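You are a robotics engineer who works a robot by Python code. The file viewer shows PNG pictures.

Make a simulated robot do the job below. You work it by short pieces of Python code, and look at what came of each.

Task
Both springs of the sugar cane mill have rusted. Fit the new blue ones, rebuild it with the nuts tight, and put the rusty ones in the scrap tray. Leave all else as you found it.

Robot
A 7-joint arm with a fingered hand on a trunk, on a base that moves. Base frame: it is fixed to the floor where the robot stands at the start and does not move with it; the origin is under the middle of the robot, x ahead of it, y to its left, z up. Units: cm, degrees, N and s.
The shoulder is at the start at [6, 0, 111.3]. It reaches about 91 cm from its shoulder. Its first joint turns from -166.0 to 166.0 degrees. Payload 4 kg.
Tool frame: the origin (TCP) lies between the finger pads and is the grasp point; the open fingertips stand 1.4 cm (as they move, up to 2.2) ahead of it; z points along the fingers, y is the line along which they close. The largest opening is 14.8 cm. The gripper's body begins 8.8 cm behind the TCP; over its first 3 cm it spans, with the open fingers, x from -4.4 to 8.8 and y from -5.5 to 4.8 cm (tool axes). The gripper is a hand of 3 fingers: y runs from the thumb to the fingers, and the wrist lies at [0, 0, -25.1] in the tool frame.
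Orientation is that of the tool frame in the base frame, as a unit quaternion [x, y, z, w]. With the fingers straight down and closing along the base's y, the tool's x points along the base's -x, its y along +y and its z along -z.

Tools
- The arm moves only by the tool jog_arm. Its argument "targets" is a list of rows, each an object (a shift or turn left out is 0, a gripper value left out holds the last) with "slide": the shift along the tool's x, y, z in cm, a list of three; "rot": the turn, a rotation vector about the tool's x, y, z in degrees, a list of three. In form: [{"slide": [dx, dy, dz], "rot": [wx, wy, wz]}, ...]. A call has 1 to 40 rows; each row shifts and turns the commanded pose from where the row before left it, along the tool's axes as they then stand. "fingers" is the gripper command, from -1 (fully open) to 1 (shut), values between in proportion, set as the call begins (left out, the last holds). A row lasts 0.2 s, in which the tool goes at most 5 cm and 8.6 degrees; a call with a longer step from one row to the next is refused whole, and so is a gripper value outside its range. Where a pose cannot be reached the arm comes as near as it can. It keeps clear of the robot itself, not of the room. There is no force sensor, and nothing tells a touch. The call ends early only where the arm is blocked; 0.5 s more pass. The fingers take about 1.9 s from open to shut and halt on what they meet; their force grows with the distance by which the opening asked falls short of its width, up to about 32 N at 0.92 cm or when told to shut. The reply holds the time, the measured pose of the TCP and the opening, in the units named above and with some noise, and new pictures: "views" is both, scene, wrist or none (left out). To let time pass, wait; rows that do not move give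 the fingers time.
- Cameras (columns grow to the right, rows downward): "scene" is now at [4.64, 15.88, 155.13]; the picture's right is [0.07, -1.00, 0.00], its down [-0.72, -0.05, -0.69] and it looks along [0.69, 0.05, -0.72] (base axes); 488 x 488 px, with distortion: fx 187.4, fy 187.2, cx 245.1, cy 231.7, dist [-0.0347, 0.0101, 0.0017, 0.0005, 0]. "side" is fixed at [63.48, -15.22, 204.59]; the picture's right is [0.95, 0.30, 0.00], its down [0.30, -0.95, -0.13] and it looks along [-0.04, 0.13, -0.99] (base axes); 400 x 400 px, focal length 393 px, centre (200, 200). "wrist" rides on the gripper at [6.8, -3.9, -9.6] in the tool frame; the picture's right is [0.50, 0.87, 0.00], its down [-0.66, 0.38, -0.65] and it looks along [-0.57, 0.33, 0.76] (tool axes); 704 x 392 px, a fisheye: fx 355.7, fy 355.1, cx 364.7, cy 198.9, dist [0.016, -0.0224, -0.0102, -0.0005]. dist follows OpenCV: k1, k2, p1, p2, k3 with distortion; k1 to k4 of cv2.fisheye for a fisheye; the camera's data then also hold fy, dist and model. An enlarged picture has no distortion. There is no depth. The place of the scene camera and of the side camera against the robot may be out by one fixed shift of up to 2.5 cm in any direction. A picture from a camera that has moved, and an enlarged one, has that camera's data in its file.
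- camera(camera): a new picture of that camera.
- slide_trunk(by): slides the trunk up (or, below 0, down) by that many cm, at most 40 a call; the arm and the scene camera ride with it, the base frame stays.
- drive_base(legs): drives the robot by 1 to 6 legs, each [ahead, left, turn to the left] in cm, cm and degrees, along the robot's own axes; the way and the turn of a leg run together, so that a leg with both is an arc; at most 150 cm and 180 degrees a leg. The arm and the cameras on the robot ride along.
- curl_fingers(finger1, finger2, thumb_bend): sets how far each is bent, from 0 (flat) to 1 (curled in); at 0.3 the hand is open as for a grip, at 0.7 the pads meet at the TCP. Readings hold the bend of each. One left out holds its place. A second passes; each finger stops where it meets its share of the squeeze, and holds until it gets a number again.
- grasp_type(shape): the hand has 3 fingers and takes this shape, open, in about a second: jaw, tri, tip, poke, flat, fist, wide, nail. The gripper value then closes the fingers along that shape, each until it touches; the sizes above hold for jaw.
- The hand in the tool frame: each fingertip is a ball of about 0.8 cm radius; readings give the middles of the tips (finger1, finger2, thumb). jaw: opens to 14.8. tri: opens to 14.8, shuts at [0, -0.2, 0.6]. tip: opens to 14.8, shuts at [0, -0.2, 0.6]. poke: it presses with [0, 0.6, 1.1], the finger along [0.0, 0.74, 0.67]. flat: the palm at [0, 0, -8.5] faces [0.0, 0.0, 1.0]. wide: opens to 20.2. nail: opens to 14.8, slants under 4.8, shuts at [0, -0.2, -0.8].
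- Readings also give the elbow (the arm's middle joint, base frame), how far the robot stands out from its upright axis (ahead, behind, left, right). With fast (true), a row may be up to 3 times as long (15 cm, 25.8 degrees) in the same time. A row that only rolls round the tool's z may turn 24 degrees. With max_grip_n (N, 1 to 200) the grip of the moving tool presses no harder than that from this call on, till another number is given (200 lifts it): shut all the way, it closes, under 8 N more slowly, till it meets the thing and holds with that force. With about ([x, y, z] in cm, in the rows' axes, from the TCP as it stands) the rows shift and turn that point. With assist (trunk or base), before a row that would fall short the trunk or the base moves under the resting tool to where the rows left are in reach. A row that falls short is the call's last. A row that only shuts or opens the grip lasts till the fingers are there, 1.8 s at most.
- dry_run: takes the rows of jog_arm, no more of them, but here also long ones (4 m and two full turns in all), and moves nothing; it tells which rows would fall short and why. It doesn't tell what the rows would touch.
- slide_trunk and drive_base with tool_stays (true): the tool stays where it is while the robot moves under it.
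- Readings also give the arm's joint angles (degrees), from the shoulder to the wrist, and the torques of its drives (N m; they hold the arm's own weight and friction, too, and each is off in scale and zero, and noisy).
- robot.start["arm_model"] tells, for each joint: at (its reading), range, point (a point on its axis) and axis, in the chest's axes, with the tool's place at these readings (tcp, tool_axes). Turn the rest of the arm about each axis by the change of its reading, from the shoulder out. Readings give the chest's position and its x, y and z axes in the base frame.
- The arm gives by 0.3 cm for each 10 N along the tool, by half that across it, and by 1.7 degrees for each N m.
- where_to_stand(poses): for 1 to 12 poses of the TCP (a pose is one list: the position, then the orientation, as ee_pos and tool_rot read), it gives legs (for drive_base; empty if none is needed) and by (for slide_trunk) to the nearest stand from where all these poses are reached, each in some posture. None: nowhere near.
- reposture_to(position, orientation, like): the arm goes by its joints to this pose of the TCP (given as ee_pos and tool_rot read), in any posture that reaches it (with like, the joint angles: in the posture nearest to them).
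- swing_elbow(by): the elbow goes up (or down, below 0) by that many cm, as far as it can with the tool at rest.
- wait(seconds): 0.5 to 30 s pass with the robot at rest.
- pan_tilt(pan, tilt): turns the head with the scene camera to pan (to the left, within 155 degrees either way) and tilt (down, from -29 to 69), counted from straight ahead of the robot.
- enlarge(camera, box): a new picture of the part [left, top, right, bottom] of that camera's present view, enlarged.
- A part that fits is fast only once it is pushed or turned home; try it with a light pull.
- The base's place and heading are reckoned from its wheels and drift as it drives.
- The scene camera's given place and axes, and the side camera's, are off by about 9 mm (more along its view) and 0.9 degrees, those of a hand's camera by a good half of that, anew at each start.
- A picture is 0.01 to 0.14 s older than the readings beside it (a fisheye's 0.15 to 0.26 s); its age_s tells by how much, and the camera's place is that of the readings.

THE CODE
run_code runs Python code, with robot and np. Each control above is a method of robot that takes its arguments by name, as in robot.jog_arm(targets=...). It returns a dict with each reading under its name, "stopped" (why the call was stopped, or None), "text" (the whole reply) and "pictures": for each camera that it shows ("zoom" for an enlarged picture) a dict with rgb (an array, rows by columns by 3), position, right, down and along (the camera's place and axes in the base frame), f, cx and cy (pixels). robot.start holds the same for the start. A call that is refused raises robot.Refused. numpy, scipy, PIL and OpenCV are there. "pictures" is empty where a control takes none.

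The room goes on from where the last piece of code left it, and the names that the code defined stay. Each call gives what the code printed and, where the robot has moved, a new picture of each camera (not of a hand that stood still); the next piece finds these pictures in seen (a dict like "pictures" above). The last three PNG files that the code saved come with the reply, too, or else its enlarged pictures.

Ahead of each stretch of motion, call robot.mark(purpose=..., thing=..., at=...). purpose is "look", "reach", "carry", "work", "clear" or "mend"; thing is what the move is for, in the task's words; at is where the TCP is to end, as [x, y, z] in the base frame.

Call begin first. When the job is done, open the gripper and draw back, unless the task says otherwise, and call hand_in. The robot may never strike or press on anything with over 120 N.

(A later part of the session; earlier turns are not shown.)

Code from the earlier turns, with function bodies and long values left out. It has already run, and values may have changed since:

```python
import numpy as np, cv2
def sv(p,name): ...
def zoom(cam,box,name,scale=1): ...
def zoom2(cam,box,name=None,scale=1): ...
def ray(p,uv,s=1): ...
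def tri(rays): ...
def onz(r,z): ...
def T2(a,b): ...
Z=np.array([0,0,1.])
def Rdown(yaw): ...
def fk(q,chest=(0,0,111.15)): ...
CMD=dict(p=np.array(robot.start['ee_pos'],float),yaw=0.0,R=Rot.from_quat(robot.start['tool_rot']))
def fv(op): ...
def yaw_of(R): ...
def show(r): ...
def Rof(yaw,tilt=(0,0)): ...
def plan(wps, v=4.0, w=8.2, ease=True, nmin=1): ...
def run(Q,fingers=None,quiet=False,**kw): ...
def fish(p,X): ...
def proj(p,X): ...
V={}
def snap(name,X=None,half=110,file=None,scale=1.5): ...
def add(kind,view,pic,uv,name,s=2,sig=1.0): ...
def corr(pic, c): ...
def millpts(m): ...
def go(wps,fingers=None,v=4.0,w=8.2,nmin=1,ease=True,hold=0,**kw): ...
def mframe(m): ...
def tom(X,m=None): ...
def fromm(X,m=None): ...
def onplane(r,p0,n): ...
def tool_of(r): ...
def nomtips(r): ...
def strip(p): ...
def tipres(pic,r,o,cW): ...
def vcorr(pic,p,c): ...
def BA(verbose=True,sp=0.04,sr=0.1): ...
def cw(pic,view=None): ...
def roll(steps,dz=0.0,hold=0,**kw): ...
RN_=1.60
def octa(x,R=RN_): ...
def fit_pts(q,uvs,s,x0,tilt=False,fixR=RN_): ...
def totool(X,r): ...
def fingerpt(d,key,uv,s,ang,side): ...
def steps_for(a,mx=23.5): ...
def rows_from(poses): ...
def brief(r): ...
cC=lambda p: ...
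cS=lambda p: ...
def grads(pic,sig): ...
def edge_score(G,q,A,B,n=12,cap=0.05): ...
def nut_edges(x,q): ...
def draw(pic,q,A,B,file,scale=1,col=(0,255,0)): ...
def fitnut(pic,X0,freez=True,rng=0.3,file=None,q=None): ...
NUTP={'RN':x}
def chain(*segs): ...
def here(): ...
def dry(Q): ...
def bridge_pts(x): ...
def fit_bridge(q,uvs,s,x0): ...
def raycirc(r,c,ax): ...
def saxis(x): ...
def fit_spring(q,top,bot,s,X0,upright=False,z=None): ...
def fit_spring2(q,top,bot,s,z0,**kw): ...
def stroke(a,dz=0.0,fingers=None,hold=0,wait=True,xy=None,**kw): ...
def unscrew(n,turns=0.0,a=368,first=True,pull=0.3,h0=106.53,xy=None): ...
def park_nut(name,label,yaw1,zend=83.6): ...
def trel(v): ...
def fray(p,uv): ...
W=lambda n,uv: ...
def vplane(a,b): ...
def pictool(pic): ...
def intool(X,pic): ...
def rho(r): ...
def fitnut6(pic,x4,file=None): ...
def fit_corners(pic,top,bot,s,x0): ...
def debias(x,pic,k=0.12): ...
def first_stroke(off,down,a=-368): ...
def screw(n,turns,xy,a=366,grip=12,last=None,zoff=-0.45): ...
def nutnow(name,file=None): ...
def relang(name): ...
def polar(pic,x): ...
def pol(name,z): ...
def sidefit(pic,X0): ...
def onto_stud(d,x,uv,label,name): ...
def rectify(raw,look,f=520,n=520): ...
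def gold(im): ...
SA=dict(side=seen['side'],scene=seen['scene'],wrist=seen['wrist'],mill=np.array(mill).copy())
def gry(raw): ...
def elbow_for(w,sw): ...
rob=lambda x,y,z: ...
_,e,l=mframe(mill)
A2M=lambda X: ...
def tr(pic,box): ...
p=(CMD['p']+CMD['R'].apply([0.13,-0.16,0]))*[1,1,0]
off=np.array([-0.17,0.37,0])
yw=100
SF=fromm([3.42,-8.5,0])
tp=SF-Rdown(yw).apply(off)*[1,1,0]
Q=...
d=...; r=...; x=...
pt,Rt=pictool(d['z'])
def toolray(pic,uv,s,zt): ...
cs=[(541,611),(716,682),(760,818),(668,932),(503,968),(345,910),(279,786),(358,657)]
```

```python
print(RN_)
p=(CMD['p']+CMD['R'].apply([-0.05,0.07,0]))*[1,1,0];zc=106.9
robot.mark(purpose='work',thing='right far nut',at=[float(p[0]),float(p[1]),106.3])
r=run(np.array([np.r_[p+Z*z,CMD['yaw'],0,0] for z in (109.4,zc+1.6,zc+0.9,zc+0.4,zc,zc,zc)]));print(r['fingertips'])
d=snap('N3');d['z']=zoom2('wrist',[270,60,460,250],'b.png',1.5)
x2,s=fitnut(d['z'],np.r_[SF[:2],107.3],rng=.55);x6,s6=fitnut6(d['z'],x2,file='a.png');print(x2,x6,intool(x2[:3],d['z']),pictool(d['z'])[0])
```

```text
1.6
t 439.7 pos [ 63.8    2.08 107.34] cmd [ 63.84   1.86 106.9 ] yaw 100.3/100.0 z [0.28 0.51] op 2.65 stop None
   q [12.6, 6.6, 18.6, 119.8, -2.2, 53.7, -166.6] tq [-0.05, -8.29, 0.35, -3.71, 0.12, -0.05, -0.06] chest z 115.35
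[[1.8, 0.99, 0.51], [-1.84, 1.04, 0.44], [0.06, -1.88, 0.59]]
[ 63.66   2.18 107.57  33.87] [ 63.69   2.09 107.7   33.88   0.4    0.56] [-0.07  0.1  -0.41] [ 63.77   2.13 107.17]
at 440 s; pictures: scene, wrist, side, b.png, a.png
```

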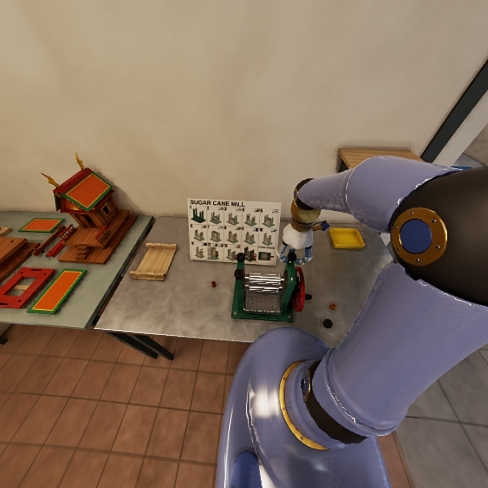

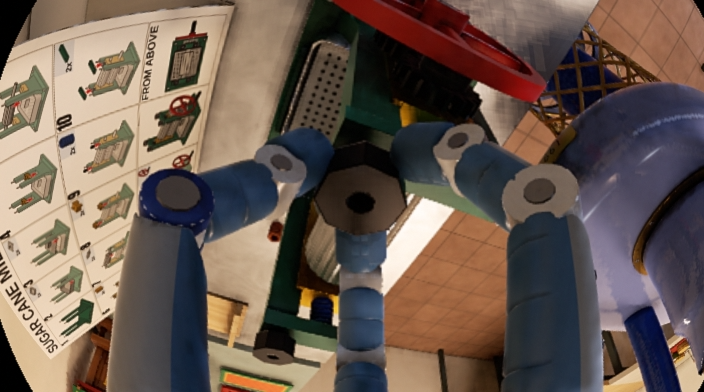

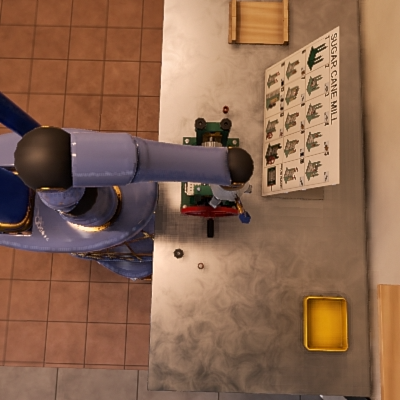

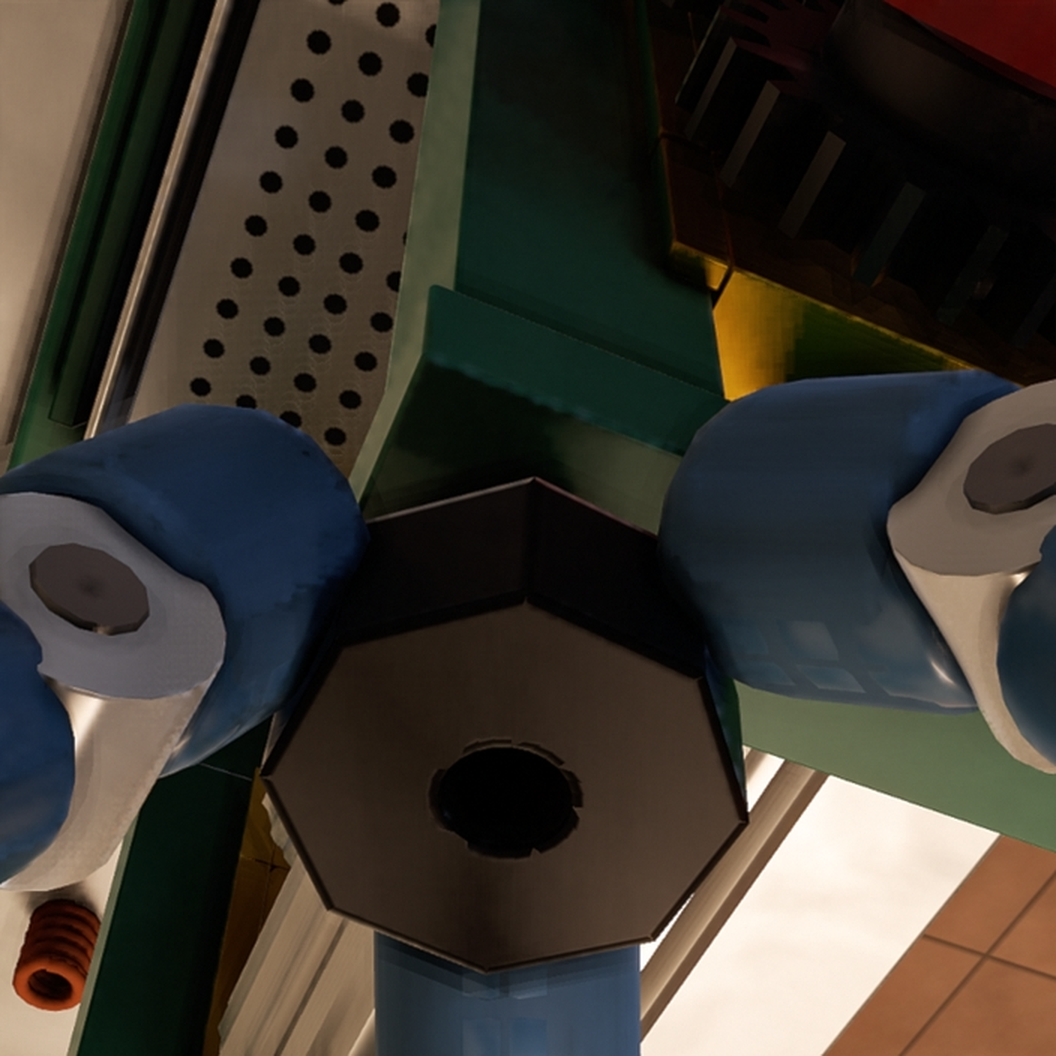

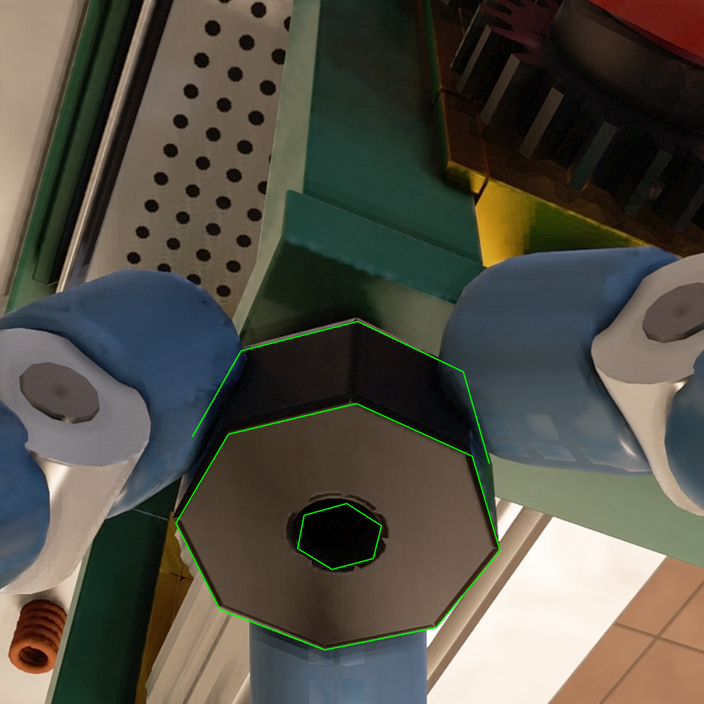

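```python
dN2=V['N2'];cs3=[(527,602),(702,678),(748,822),(653,940),(486,972),(329,909),(262,778),(343,645)]
for zt2 in (4.35,4.45):
    cor=toolray(dN2['z'],(429,206),1.5,zt2+1.22);stt=toolray(dN2['z'],(529,457),1.5,zt2);rel=stt-cor
    for zn in (-.45,-.35,-.25):
        C=np.array([toolray(d['z'],u,1.5,zn) for u in cs3]);c3=toolray(d['z'],(424,357),1.5,zn+2.0+1.22)
        print(zt2,zn,'R %.3f'%np.linalg.norm(C-C.mean(0),axis=1).mean(),'nut',C.mean(0),'stud',c3+rel,'stud-nut base',CMD['R'].apply((c3+rel-C.mean(0))*[1,1,0]))
```

```text
4.35 -0.45 R 1.617 nut [-0.02  0.1  -0.45] stud [-0.08  0.39  1.55] stud-nut base [-0.3   0.01  0.  ]
4.35 -0.35 R 1.635 nut [-0.1   0.14 -0.35] stud [-0.13  0.41  1.65] stud-nut base [-0.27 -0.02  0.  ]
4.35 -0.25 R 1.653 nut [-0.18  0.18 -0.25] stud [-0.18  0.43  1.75] stud-nut base [-0.24 -0.04  0.  ]
4.45 -0.45 R 1.617 nut [-0.02  0.1  -0.45] stud [-0.09  0.4   1.55] stud-nut base [-0.31  0.01  0.  ]
4.45 -0.35 R 1.635 nut [-0.1   0.14 -0.35] stud [-0.14  0.42  1.65] stud-nut base [-0.28 -0.01  0.  ]
4.45 -0.25 R 1.653 nut [-0.18  0.18 -0.25] stud [-0.19  0.44  1.75] stud-nut base [-0.26 -0.03  0.  ]
at 440 s; pictures: none, as the robot has not moved
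```

```python
p=CMD['p'].copy();dl=np.array([-0.23,-0.09,0])
r=run(np.array([np.r_[p+dl*f+Z*dz,CMD['yaw'],0,0] for f,dz in ((.5,.1),(1,.1),(1,0),(1,-.05),(1,-.05),(1,-.05))]));print(r['fingertips'])
d=snap('N4');d['z']=zoom2('wrist',[270,60,460,250],'b.png',1.5)
x2,s=fitnut(d['z'],np.r_[SF[:2],107.3],rng=.55);x6,s6=fitnut6(d['z'],x2);print(x2,x6,intool(x2[:3],d['z']),pictool(d['z'])[0])
```

```text
t 441.0 pos [ 63.6    1.87 106.99] cmd [ 63.61   1.77 106.85] yaw 100.3/100.0 z [0.12 0.5 ] op 2.63 stop None
   q [12.7, 6.3, 18.6, 120.7, -2.0, 53.1, -166.8] tq [0.54, -9.53, -0.54, -4.29, -0.41, 0.33, -0.09] chest z 115.34
[[1.8, 1.12, 0.52], [-1.87, 1.07, 0.44], [0.06, -1.88, 0.59]]
[ 63.42   2.01 107.46  32.71] [ 63.42   2.01 107.46  32.6    0.08  -0.24] [-0.04  0.1  -0.49] [ 63.53   1.99 106.97]
at 441 s; pictures: scene, wrist, side, b.png
```

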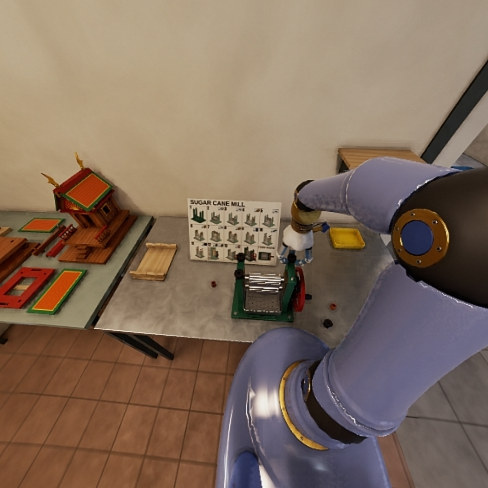

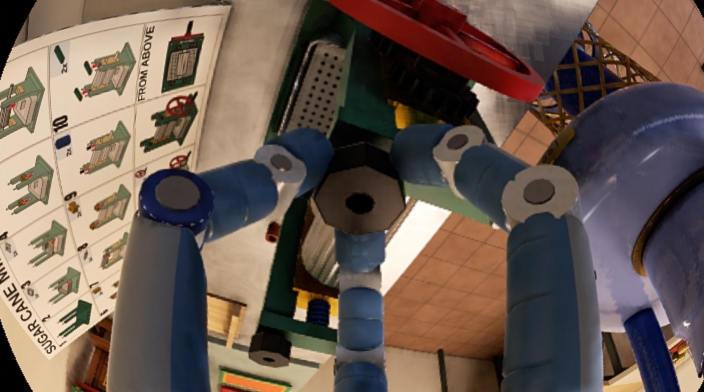

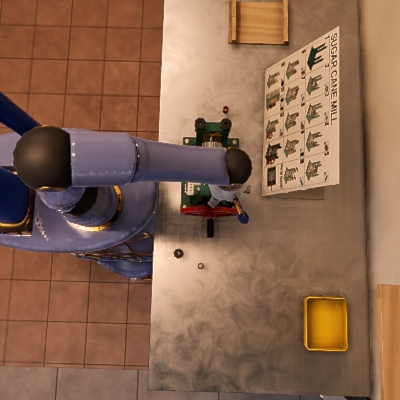

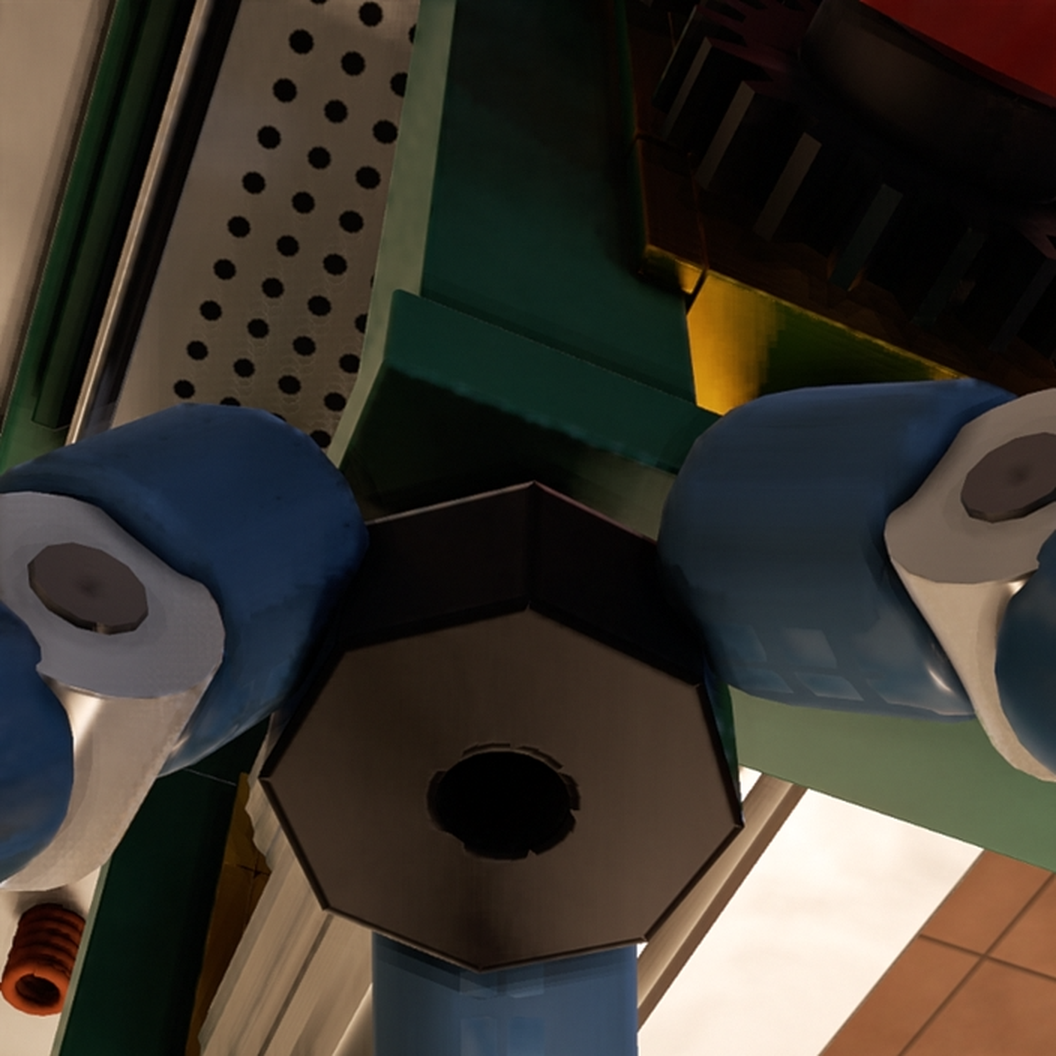

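```python
r,Sc=first_stroke(np.array([-0.08,0.16,0]),0.44,a=-336);brief(r);print(Sc,r['fingertips'])
x=nutnow('N5','a.png');print(intool(x[:3],V['N5']['z']),x)
```

```text
t 445.2 pos [ 63.57   1.94 106.51] cmd [ 63.61   1.85 106.29] yaw 124.3/-236.0 z [0.47 0.4 ] op 2.62 stop None
   q [-11.1, 6.4, -6.6, 121.2, 1.3, 51.9, 166.0] tq [0.88, -8.84, -1.53, -3.88, -0.71, -0.09, -0.06] chest z 115.34
t 445.2 z 106.51 cmd 106.29 xy [63.57, 1.94] J7 166.0 tq [0.88, -8.84, -1.53, -3.88, -0.71, -0.09, -0.06] op 2.62 None
[ 63.44   1.82 106.85] [[1.79, 0.95, 0.52], [-1.98, 0.9, 0.47], [0.06, -1.88, 0.59]]
nut [ 63.32   2.08 106.82] ang 13.2 rel 23.8 hand yaw 124.4 s 0.61
[-0.15  0.13 -0.34] [ 63.39   2.05 106.91  13.2 ]
at 445 s; pictures: scene, wrist, side, a.png
```

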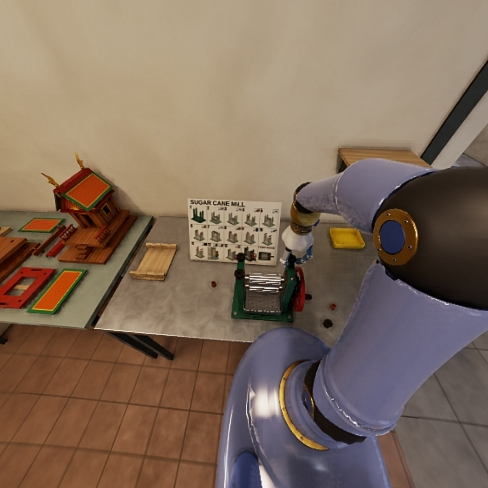

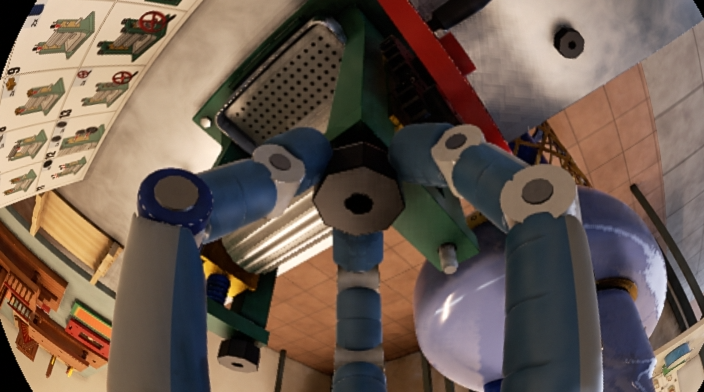

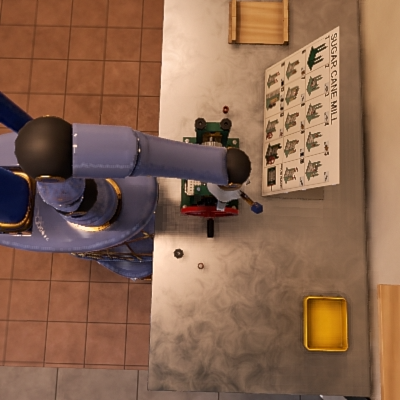

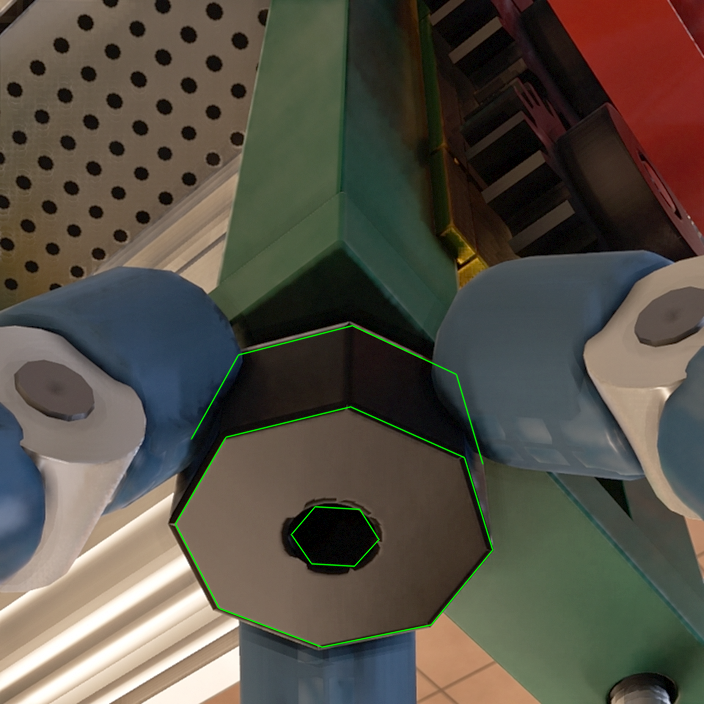

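```python
turns,r=screw(3,336/360,[63.44,1.9],a=336,zoff=-0.3);print(turns*360)
x=nutnow('N6','a.png');print(intool(x[:3],V['N6']['z']),x)
```

```text
t 454.0 z 106.52 cmd 106.50 xy [63.62, 1.93] J7 166.3 tq [-0.92, -9.64, 0.35, -3.78, 0.34, 0.37, -0.06] op 2.8 None
t 462.9 z 106.48 cmd 106.38 xy [63.61, 2.03] J7 165.8 tq [0.15, -9.82, 0.06, -4.56, 0.03, 0.64, -0.05] op 2.29 None
t 471.9 z 106.24 cmd 106.26 xy [63.51, 1.79] J7 166.1 tq [-0.68, -10.69, 0.71, -5.44, 0.75, 0.19, 0.01] op 2.63 None
1344.0
nut [ 63.34   2.12 106.53] ang 7.9 rel 18.7 hand yaw 124.2 s 0.63
[-0.16 -0.02 -0.38] [ 63.41   2.08 106.62   7.93]
at 472 s; pictures: scene, wrist, side, a.png
```

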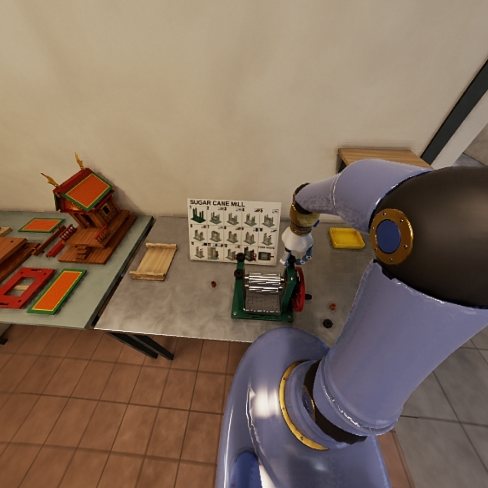

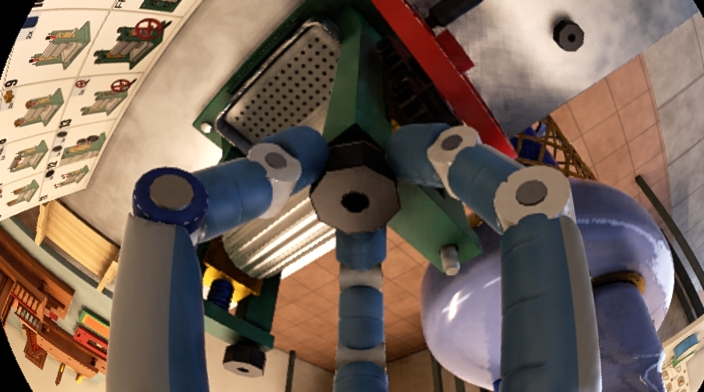

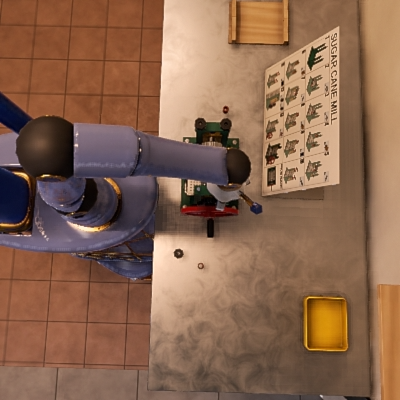

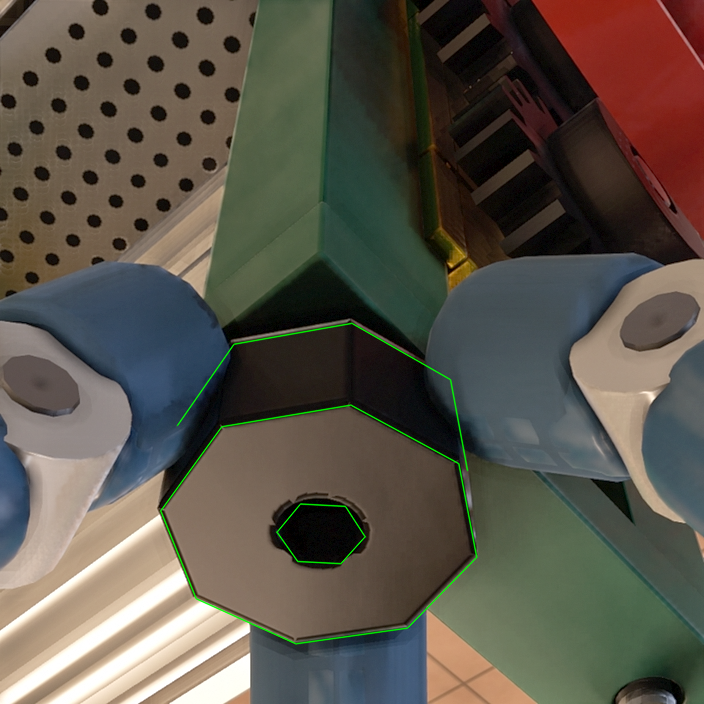

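```python
r=stroke(330,dz=0.12,fingers=fv(4.0),quiet=True,xy=[63.42,1.93]);brief(r)
r=stroke(-220,dz=-0.04,fingers=1.0,quiet=True,max_grip_n=200,hold=1);brief(r)
x=nutnow('N7','a.png')
```

```text
t 476.5 z 106.33 cmd 106.38 xy [63.57, 1.97] J7 -160.5 tq [-0.32, -9.24, 0.51, -4.93, 0.07, -0.13, -0.07] op 4.03 None
t 480.6 z 106.31 cmd 106.34 xy [63.47, 2.09] J7 56.7 tq [0.38, -11.26, -0.24, -6.08, 0.41, 0.01, 0.38] op 2.52 None
nut [ 63.47   1.83 106.44] ang 30.4 rel 20.4 hand yaw -125.0 s 0.58
at 481 s; pictures: scene, wrist, side, a.png
```

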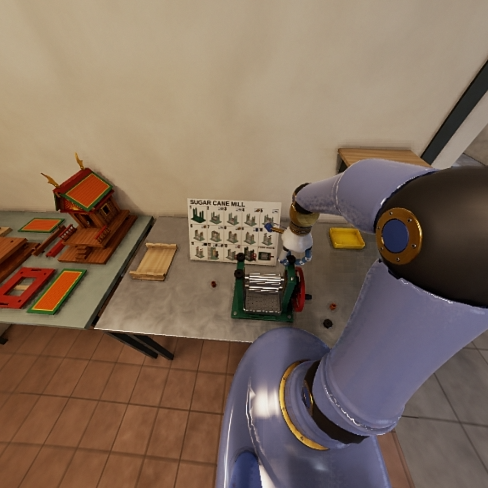

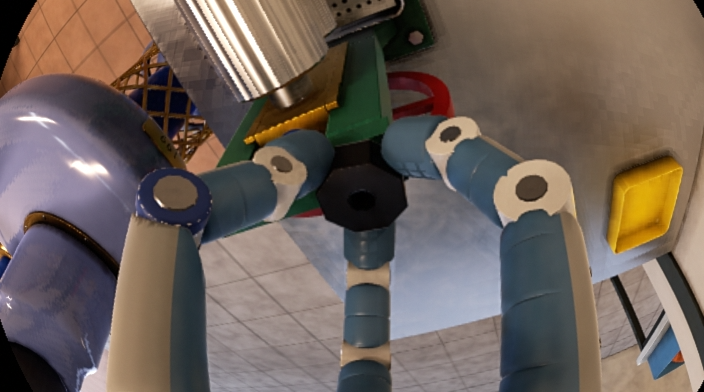

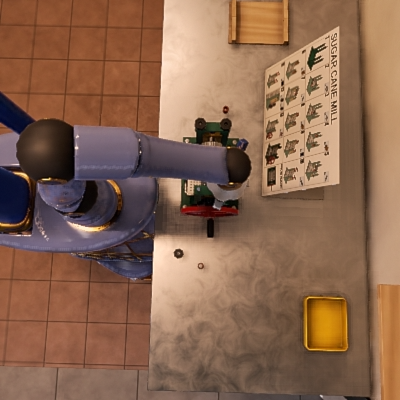

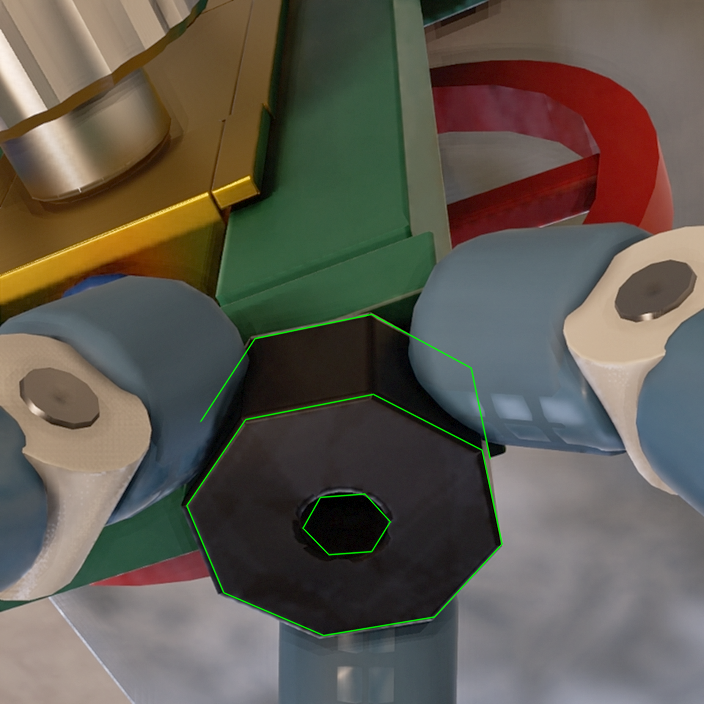

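```python
r=stroke(-62,quiet=True,hold=1);brief(r)
x=nutnow('N8','a.png')
print(tom(np.r_[NUTP['RN'][:3]],SA['mill']))
```

```text
t 482.1 z 106.28 cmd 106.34 xy [63.59, 2.1] J7 117.5 tq [1.23, -12.35, -1.2, -5.17, 0.36, 1.04, 0.69] op 2.52 None
nut [ 63.25   1.84 106.47] ang 19.3 rel 25.9 hand yaw 173.4 s 0.61
[ -9.03 -24.91  83.86]
at 482 s; pictures: scene, wrist, side, a.png
```

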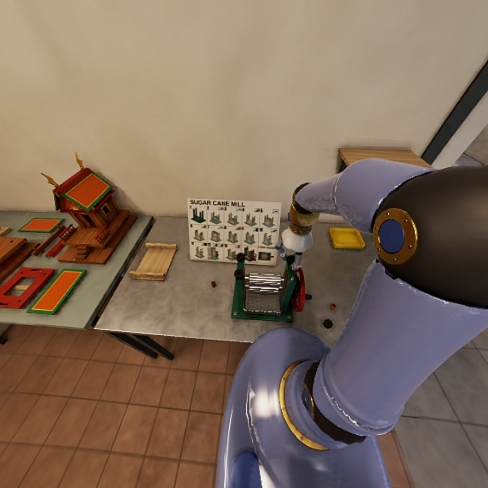

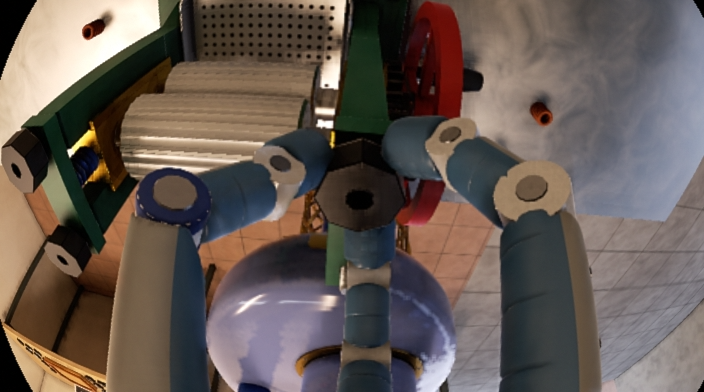

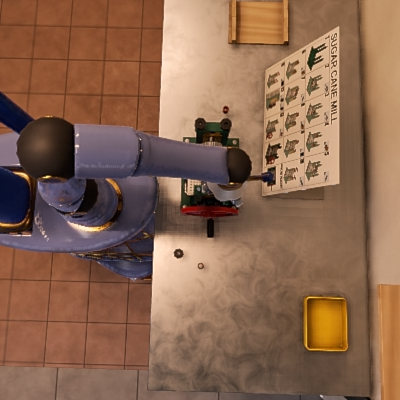

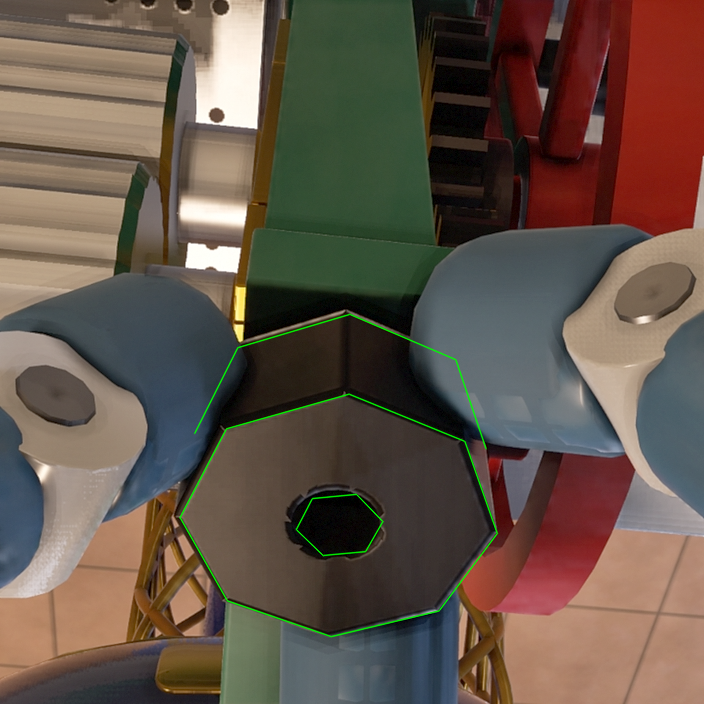

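```python
NRN=A2M(NUTP['RN'][:3])*[1,1,0]+[0,.23,0];p0=CMD['p'].copy();y0=CMD['yaw']
Q=plan([(p0+Z*3.2,y0),(fromm([0,-16,110]),-110),(fromm([-6,-24,102]),-25),(NRN+Z*93,18),(NRN+Z*87.5,20)],v=4.2,w=20)
print(np.round([np.r_[tom(k[:3]),k[3]] for k in Q],1))
if dry(np.vstack([Q,[np.r_[NRN+Z*83.6,20,0,0]]])):
    robot.mark(purpose='clear',thing='right far nut',at=[float(p0[0]),float(p0[1]),109.5])
    r=run(np.vstack([here(),here(),Q[:2]]),fingers=fv(4.6),fast=True,quiet=True) if False else None
    robot.mark(purpose='reach',thing='right near nut',at=[float(NRN[0]),float(NRN[1]),83.6])
    r=run(np.vstack([here(),here(),Q,Q[-1:],Q[-1:]]),fingers=fv(4.6),fast=True)
    d=snap('O0');d['z']=zoom2('wrist',[270,30,460,220])
    x,s=fitnut(d['z'],np.r_[NRN[:2],83.9],rng=.6,file='a.png');print(x,s,intool(x[:3],d['z']))
```

```text
[[   3.3   -8.5  108.5 -188. ]
 [   2.8   -9.8  109.8 -174.4]
 [   2.   -11.6  109.9 -155.8]
 [   1.2  -13.4  110.  -137.2]
 [   0.4  -15.2  110.  -118.6]
 [  -0.6  -17.   109.8 -100. ]
 [  -1.8  -19.1  108.8  -81.4]
 [  -3.2  -21.2  106.9  -62.8]
 [  -4.7  -22.9  104.6  -44.2]
 [  -6.   -24.   102.1  -25.6]
 [  -7.2  -24.4   99.3   -7. ]
 [  -8.5  -24.6   95.9   10.9]
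 [  -9.   -24.7   92.    18.6]
 [  -9.   -24.7   89.1   19.8]
 [  -9.   -24.7   87.5   20. ]]
16 every row is in reach
t 486.9 pos [ 56.54 -17.01  87.46] cmd [ 56.31 -17.13  87.5 ] yaw 20.2/20.0 z [0.07 0.25] op 4.55 stop None
   q [24.6, 26.2, -5.1, 145.5, 17.3, 8.9, -140.0] tq [0.22, -11.06, 0.09, -1.31, 0.07, -0.06, -0.08] chest z 115.41
[ 56.4  -17.05  83.78   7.59] 0.7005369522274266 [ 0.09 -0.13  3.72]
at 487 s; pictures: scene, wrist, side, a.png
```

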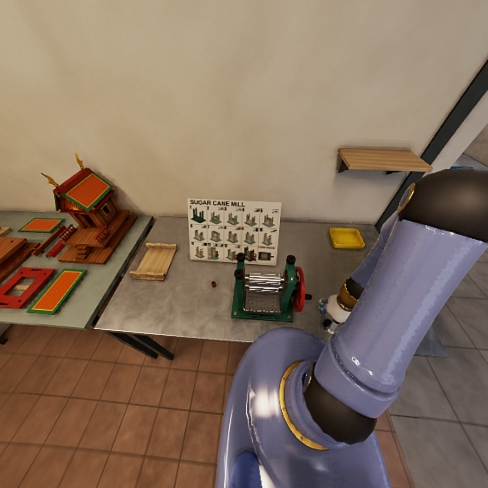

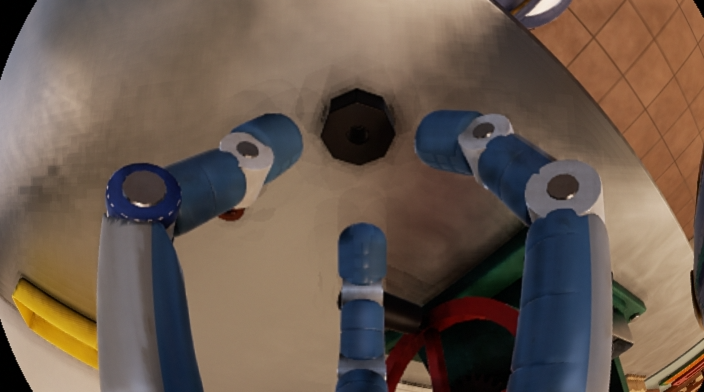

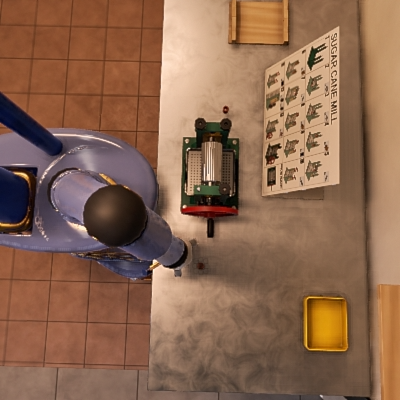

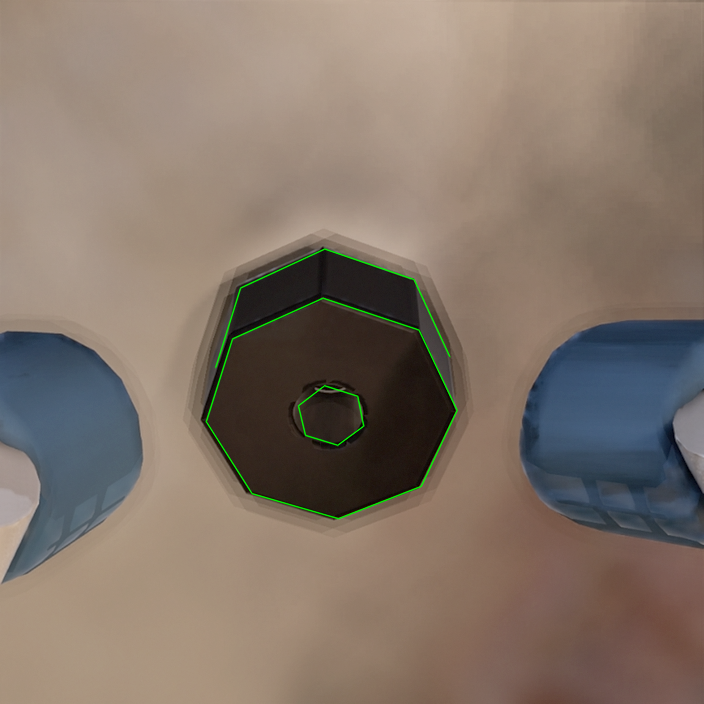

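```python
p=(CMD['p']+CMD['R'].apply([0.12,-0.16,0]))*[1,1,0];yw=CMD['yaw']
r=run(np.array([np.r_[p+Z*z,yw,0,0] for z in (86.5,85.2,84.2,83.62,83.62)]))
if not r['stopped'] and abs(r['ee_pos'][2]-83.6)<.2:
    r=run(np.vstack([here()]*3),fingers=1.0,max_grip_n=12);print(r['fingertips'])
x=nutnow('O1','a.png');print(intool(x[:3],V['O1']['z']))
```

```text
t 488.1 pos [ 56.5  -17.08  83.64] cmd [ 56.25 -17.33  83.62] yaw 20.2/20.0 z [0.07 0.25] op 4.55 stop None
   q [29.8, 34.7, -0.1, 144.1, 17.2, 1.4, -140.7] tq [0.29, -12.04, 0.06, -0.45, 0.01, -0.05, -0.11] chest z 115.41
t 489.7 pos [ 56.47 -17.1   83.65] cmd [ 56.25 -17.33  83.62] yaw 20.2/20.0 z [0.07 0.25] op 2.45 stop None
   q [29.9, 34.7, 0.0, 144.1, 17.2, 1.3, -140.7] tq [-0.06, -12.21, 0.12, -0.68, 0.1, 0.01, -0.07] chest z 115.41
[[1.82, 1.06, 0.59], [-1.79, 1.1, 0.45], [0.1, -2.04, 0.65]]
nut [ 56.46 -17.06  83.78] ang 7.5 rel 32.4 hand yaw 20.2 s 0.62
[ 0.09  0.11 -0.35]
at 490 s; pictures: scene, wrist, side, a.png
```

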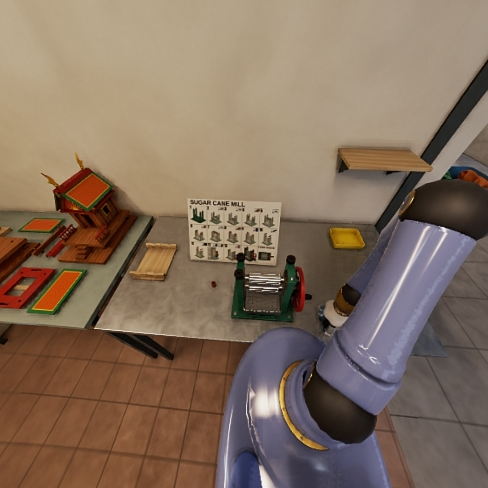

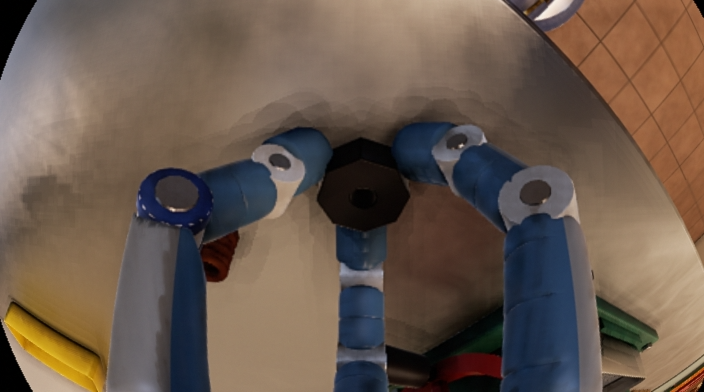

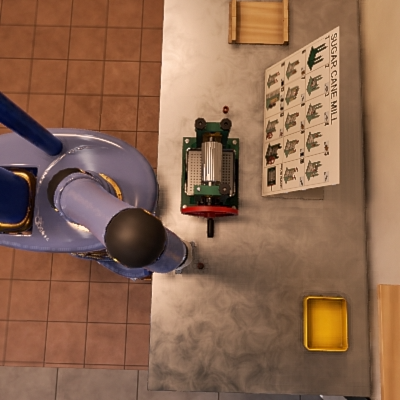

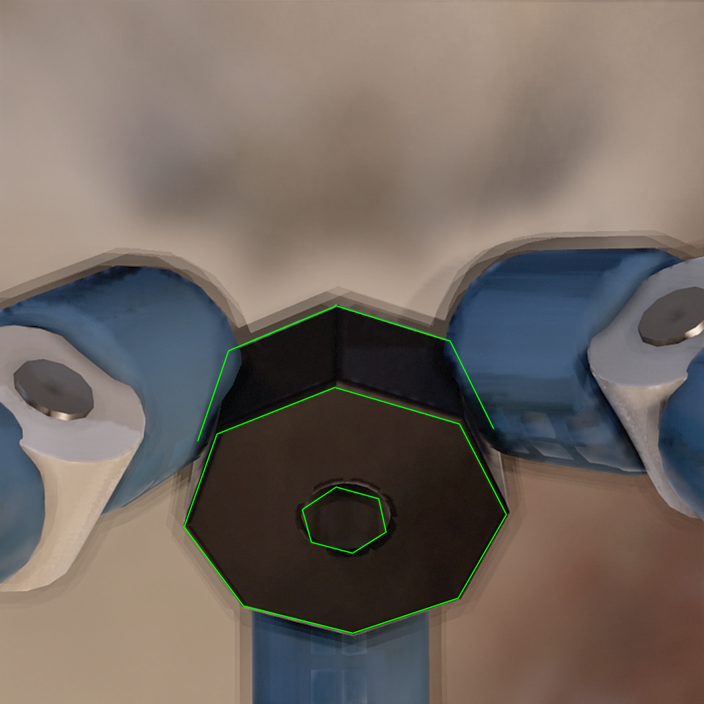

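```python
off=np.array([0.07,0.12,0]);yw=101
SNc=np.array([63.43,1.9,0])-6.64*e
tp=SNc-Rdown(yw).apply(off)*[1,1,0]
Q=plan([(CMD['p']+Z*4.5+0.3*e,21),(fromm([-6.8,-23.5,101]),42),(fromm([-4.3,-15,110.5]),82),(tp+Z*110.6,yw-2),(tp+Z*109.8,yw)],v=3.8,w=7.5)
print(np.round([np.r_[tom(k[:3]),k[3]] for k in Q],1))
if dry(Q):
    robot.mark(purpose='carry',thing='right near nut',at=[float(tp[0]),float(tp[1]),107.0])
    r=run(np.vstack([Q,Q[-1:],Q[-1:]]));print(r['fingertips'],r["joints allow a turn about the tool's z of"])
    d=snap('O2');d['z']=zoom2('wrist',[270,60,460,250],'b.png',1.5)
    x,s=fitnut(d['z'],np.r_[SNc[:2],110.2],rng=.55,file='a.png');print(x,s,intool(x[:3],d['z']),pictool(d['z'])[0])
```

```text
[[ -9.  -24.9  85.7  20.3]
 [ -8.6 -24.8  89.5  21.8]
 [ -8.1 -24.7  93.2  26.1]
 [ -7.4 -24.3  96.9  32.6]
 [ -6.9 -23.7 100.3  40.1]
 [ -6.6 -22.7 103.   47.6]
 [ -6.2 -21.5 105.5  55.1]
 [ -5.7 -19.9 107.6  62.6]
 [ -5.2 -18.1 109.3  70.1]
 [ -4.7 -16.2 110.3  77.6]
 [ -4.  -13.9 110.5  85. ]
 [ -3.4 -10.2 110.6  92.4]
 [ -3.2  -8.5 110.6  98. ]
 [ -3.2  -8.4 109.8 101. ]]
14 every row is in reach
t 493.1 pos [ 57.17   0.19 110.12] cmd [ 57.17   0.08 109.8 ] yaw 101.2/101.0 z [-0.09  0.07] op 2.42 stop None
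   q [-3.0, -7.1, 3.1, 129.0, 0.7, 58.1, -168.9] tq [0.18, -6.77, -0.2, -4.93, 0.12, 0.1, -0.09] chest z 115.41
[[1.94, 0.99, 0.58], [-1.79, 0.96, 0.6], [-0.01, -1.85, 0.58]] [350.0, 0.0]
[ 57.24  -0.   110.55   0.12] 0.6273335474002601 [ 0.11  0.11 -0.4 ] [ 57.32   0.13 110.16]
at 493 s; pictures: scene, wrist, side, b.png, a.png
```

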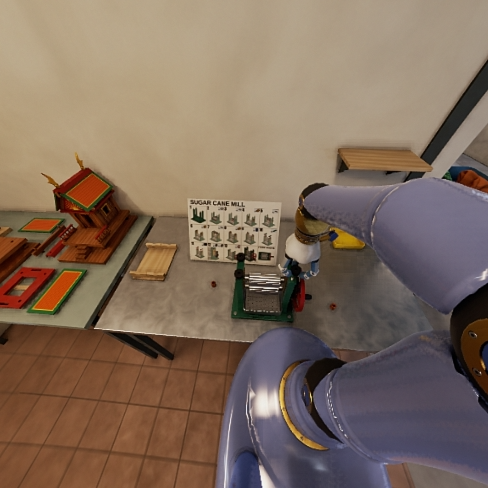

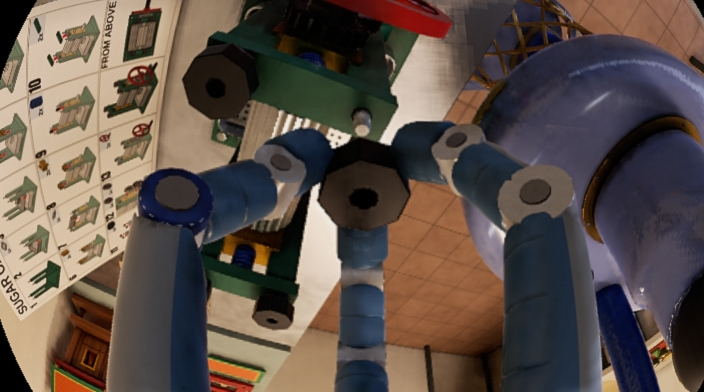

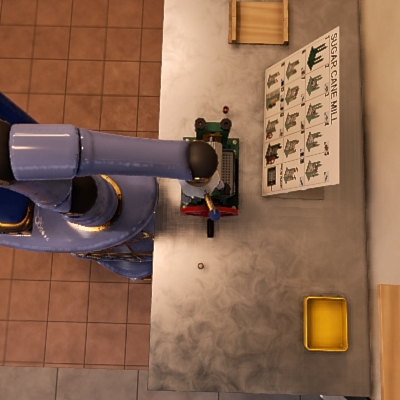

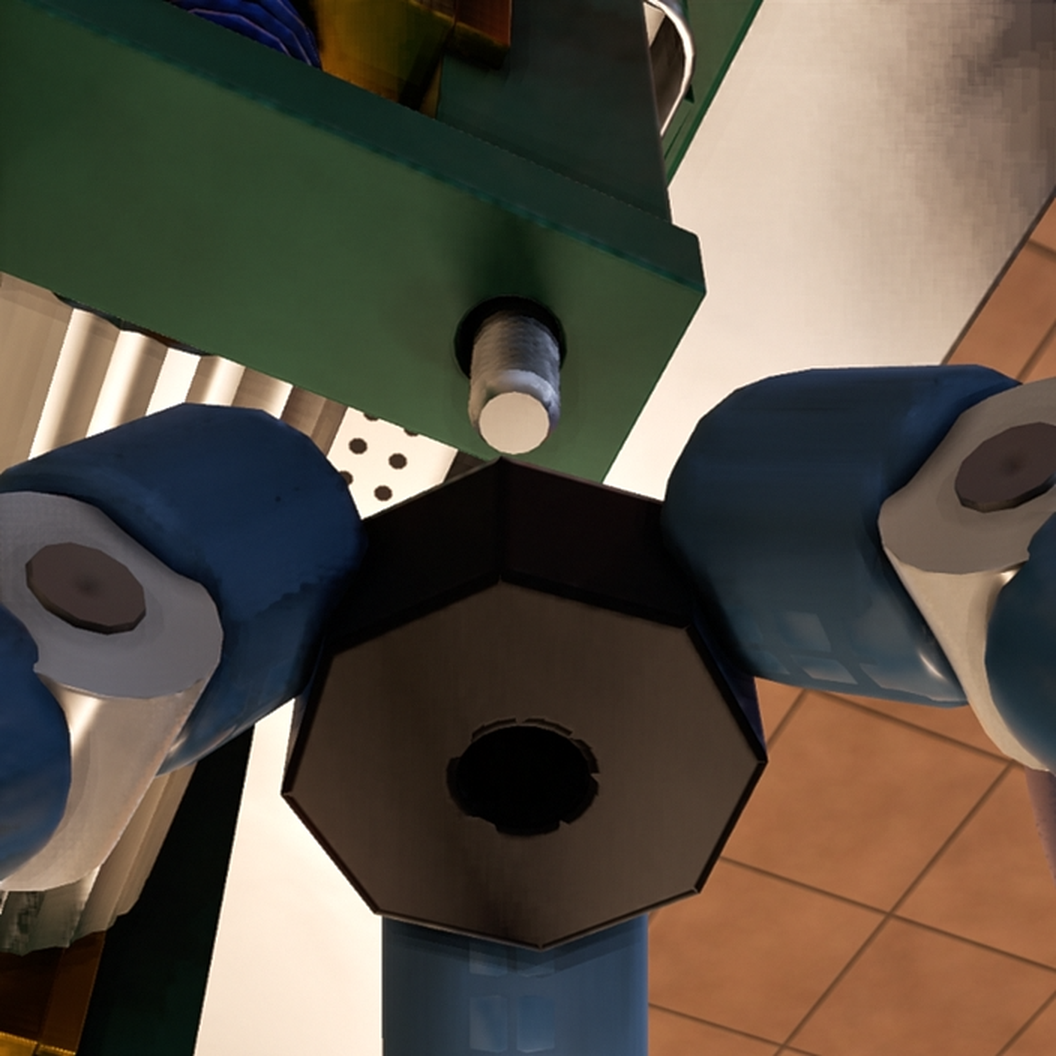

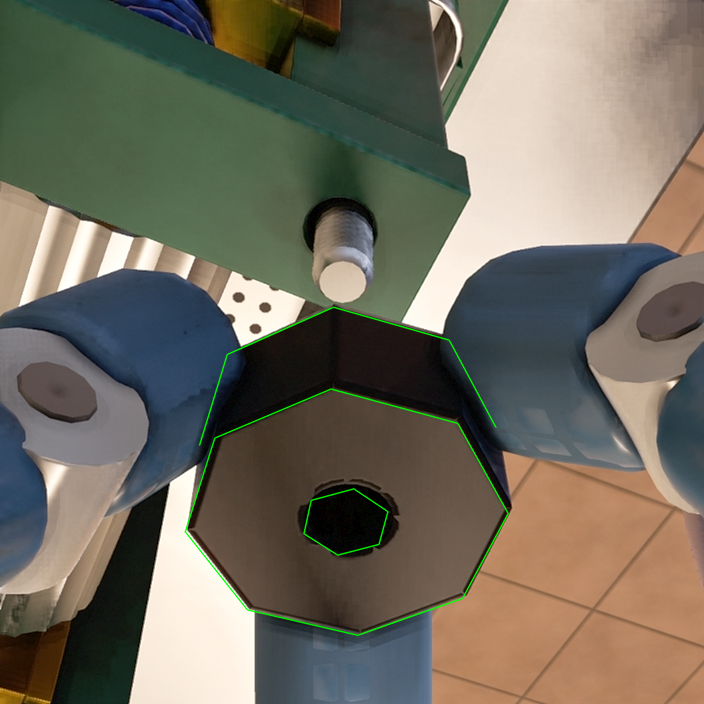

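```python
stt=toolray(d['z'],(514,422),1.5,4.42)
cs=[(500,579),(692,626),(767,760),(698,893),(540,949),(375,912),(283,795),(330,647)]
C=np.array([toolray(d['z'],u,1.5,-.38) for u in cs]);nt=C.mean(0);print(stt,nt,np.linalg.norm(C-nt,axis=1).mean())
dl=CMD['R'].apply((stt-nt)*[1,1,0])+[-.05,0,0];print(dl)
p=(CMD['p']+dl)*[1,1,0];zc=106.8
robot.mark(purpose='work',thing='right near nut',at=[float(p[0]),float(p[1]),106.3])
r=run(np.array([np.r_[p+Z*z,CMD['yaw'],0,0] for z in (109.3,zc+1.6,zc+0.9,zc+0.4,zc,zc,zc)]));print(r['fingertips'])
d=snap('O3');d['z']=zoom2('wrist',[270,60,460,250],'b.png',1.5)
x2,s=fitnut(d['z'],np.r_[SNc[:2],107.3],rng=.55);x6,s6=fitnut6(d['z'],x2);print(x2,x6,intool(x2[:3],d['z']),pictool(d['z'])[0])
```

```text
[0.05 0.07 4.42] [ 0.16  0.12 -0.38] 1.6037691444292685
[-0.02  0.12  0.  ]
t 494.6 pos [ 57.32   0.05 107.31] cmd [ 57.15   0.2  106.8 ] yaw 101.1/101.0 z [0.15 0.18] op 2.48 stop None
   q [-3.0, -4.7, 3.0, 132.2, 0.6, 52.2, -168.8] tq [-0.07, -4.44, 0.02, -2.84, 0.13, -0.39, -0.08] chest z 115.34
[[1.89, 1.14, 0.63], [-1.73, 1.06, 0.51], [0.03, -1.84, 0.47]]
[ 56.77   0.06 107.45   1.19] [ 56.82   0.01 107.56   0.56   1.72  -2.09] [-0.05  0.36 -0.12] [ 57.13   0.08 107.33]
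at 495 s; pictures: scene, wrist, side, b.png
```

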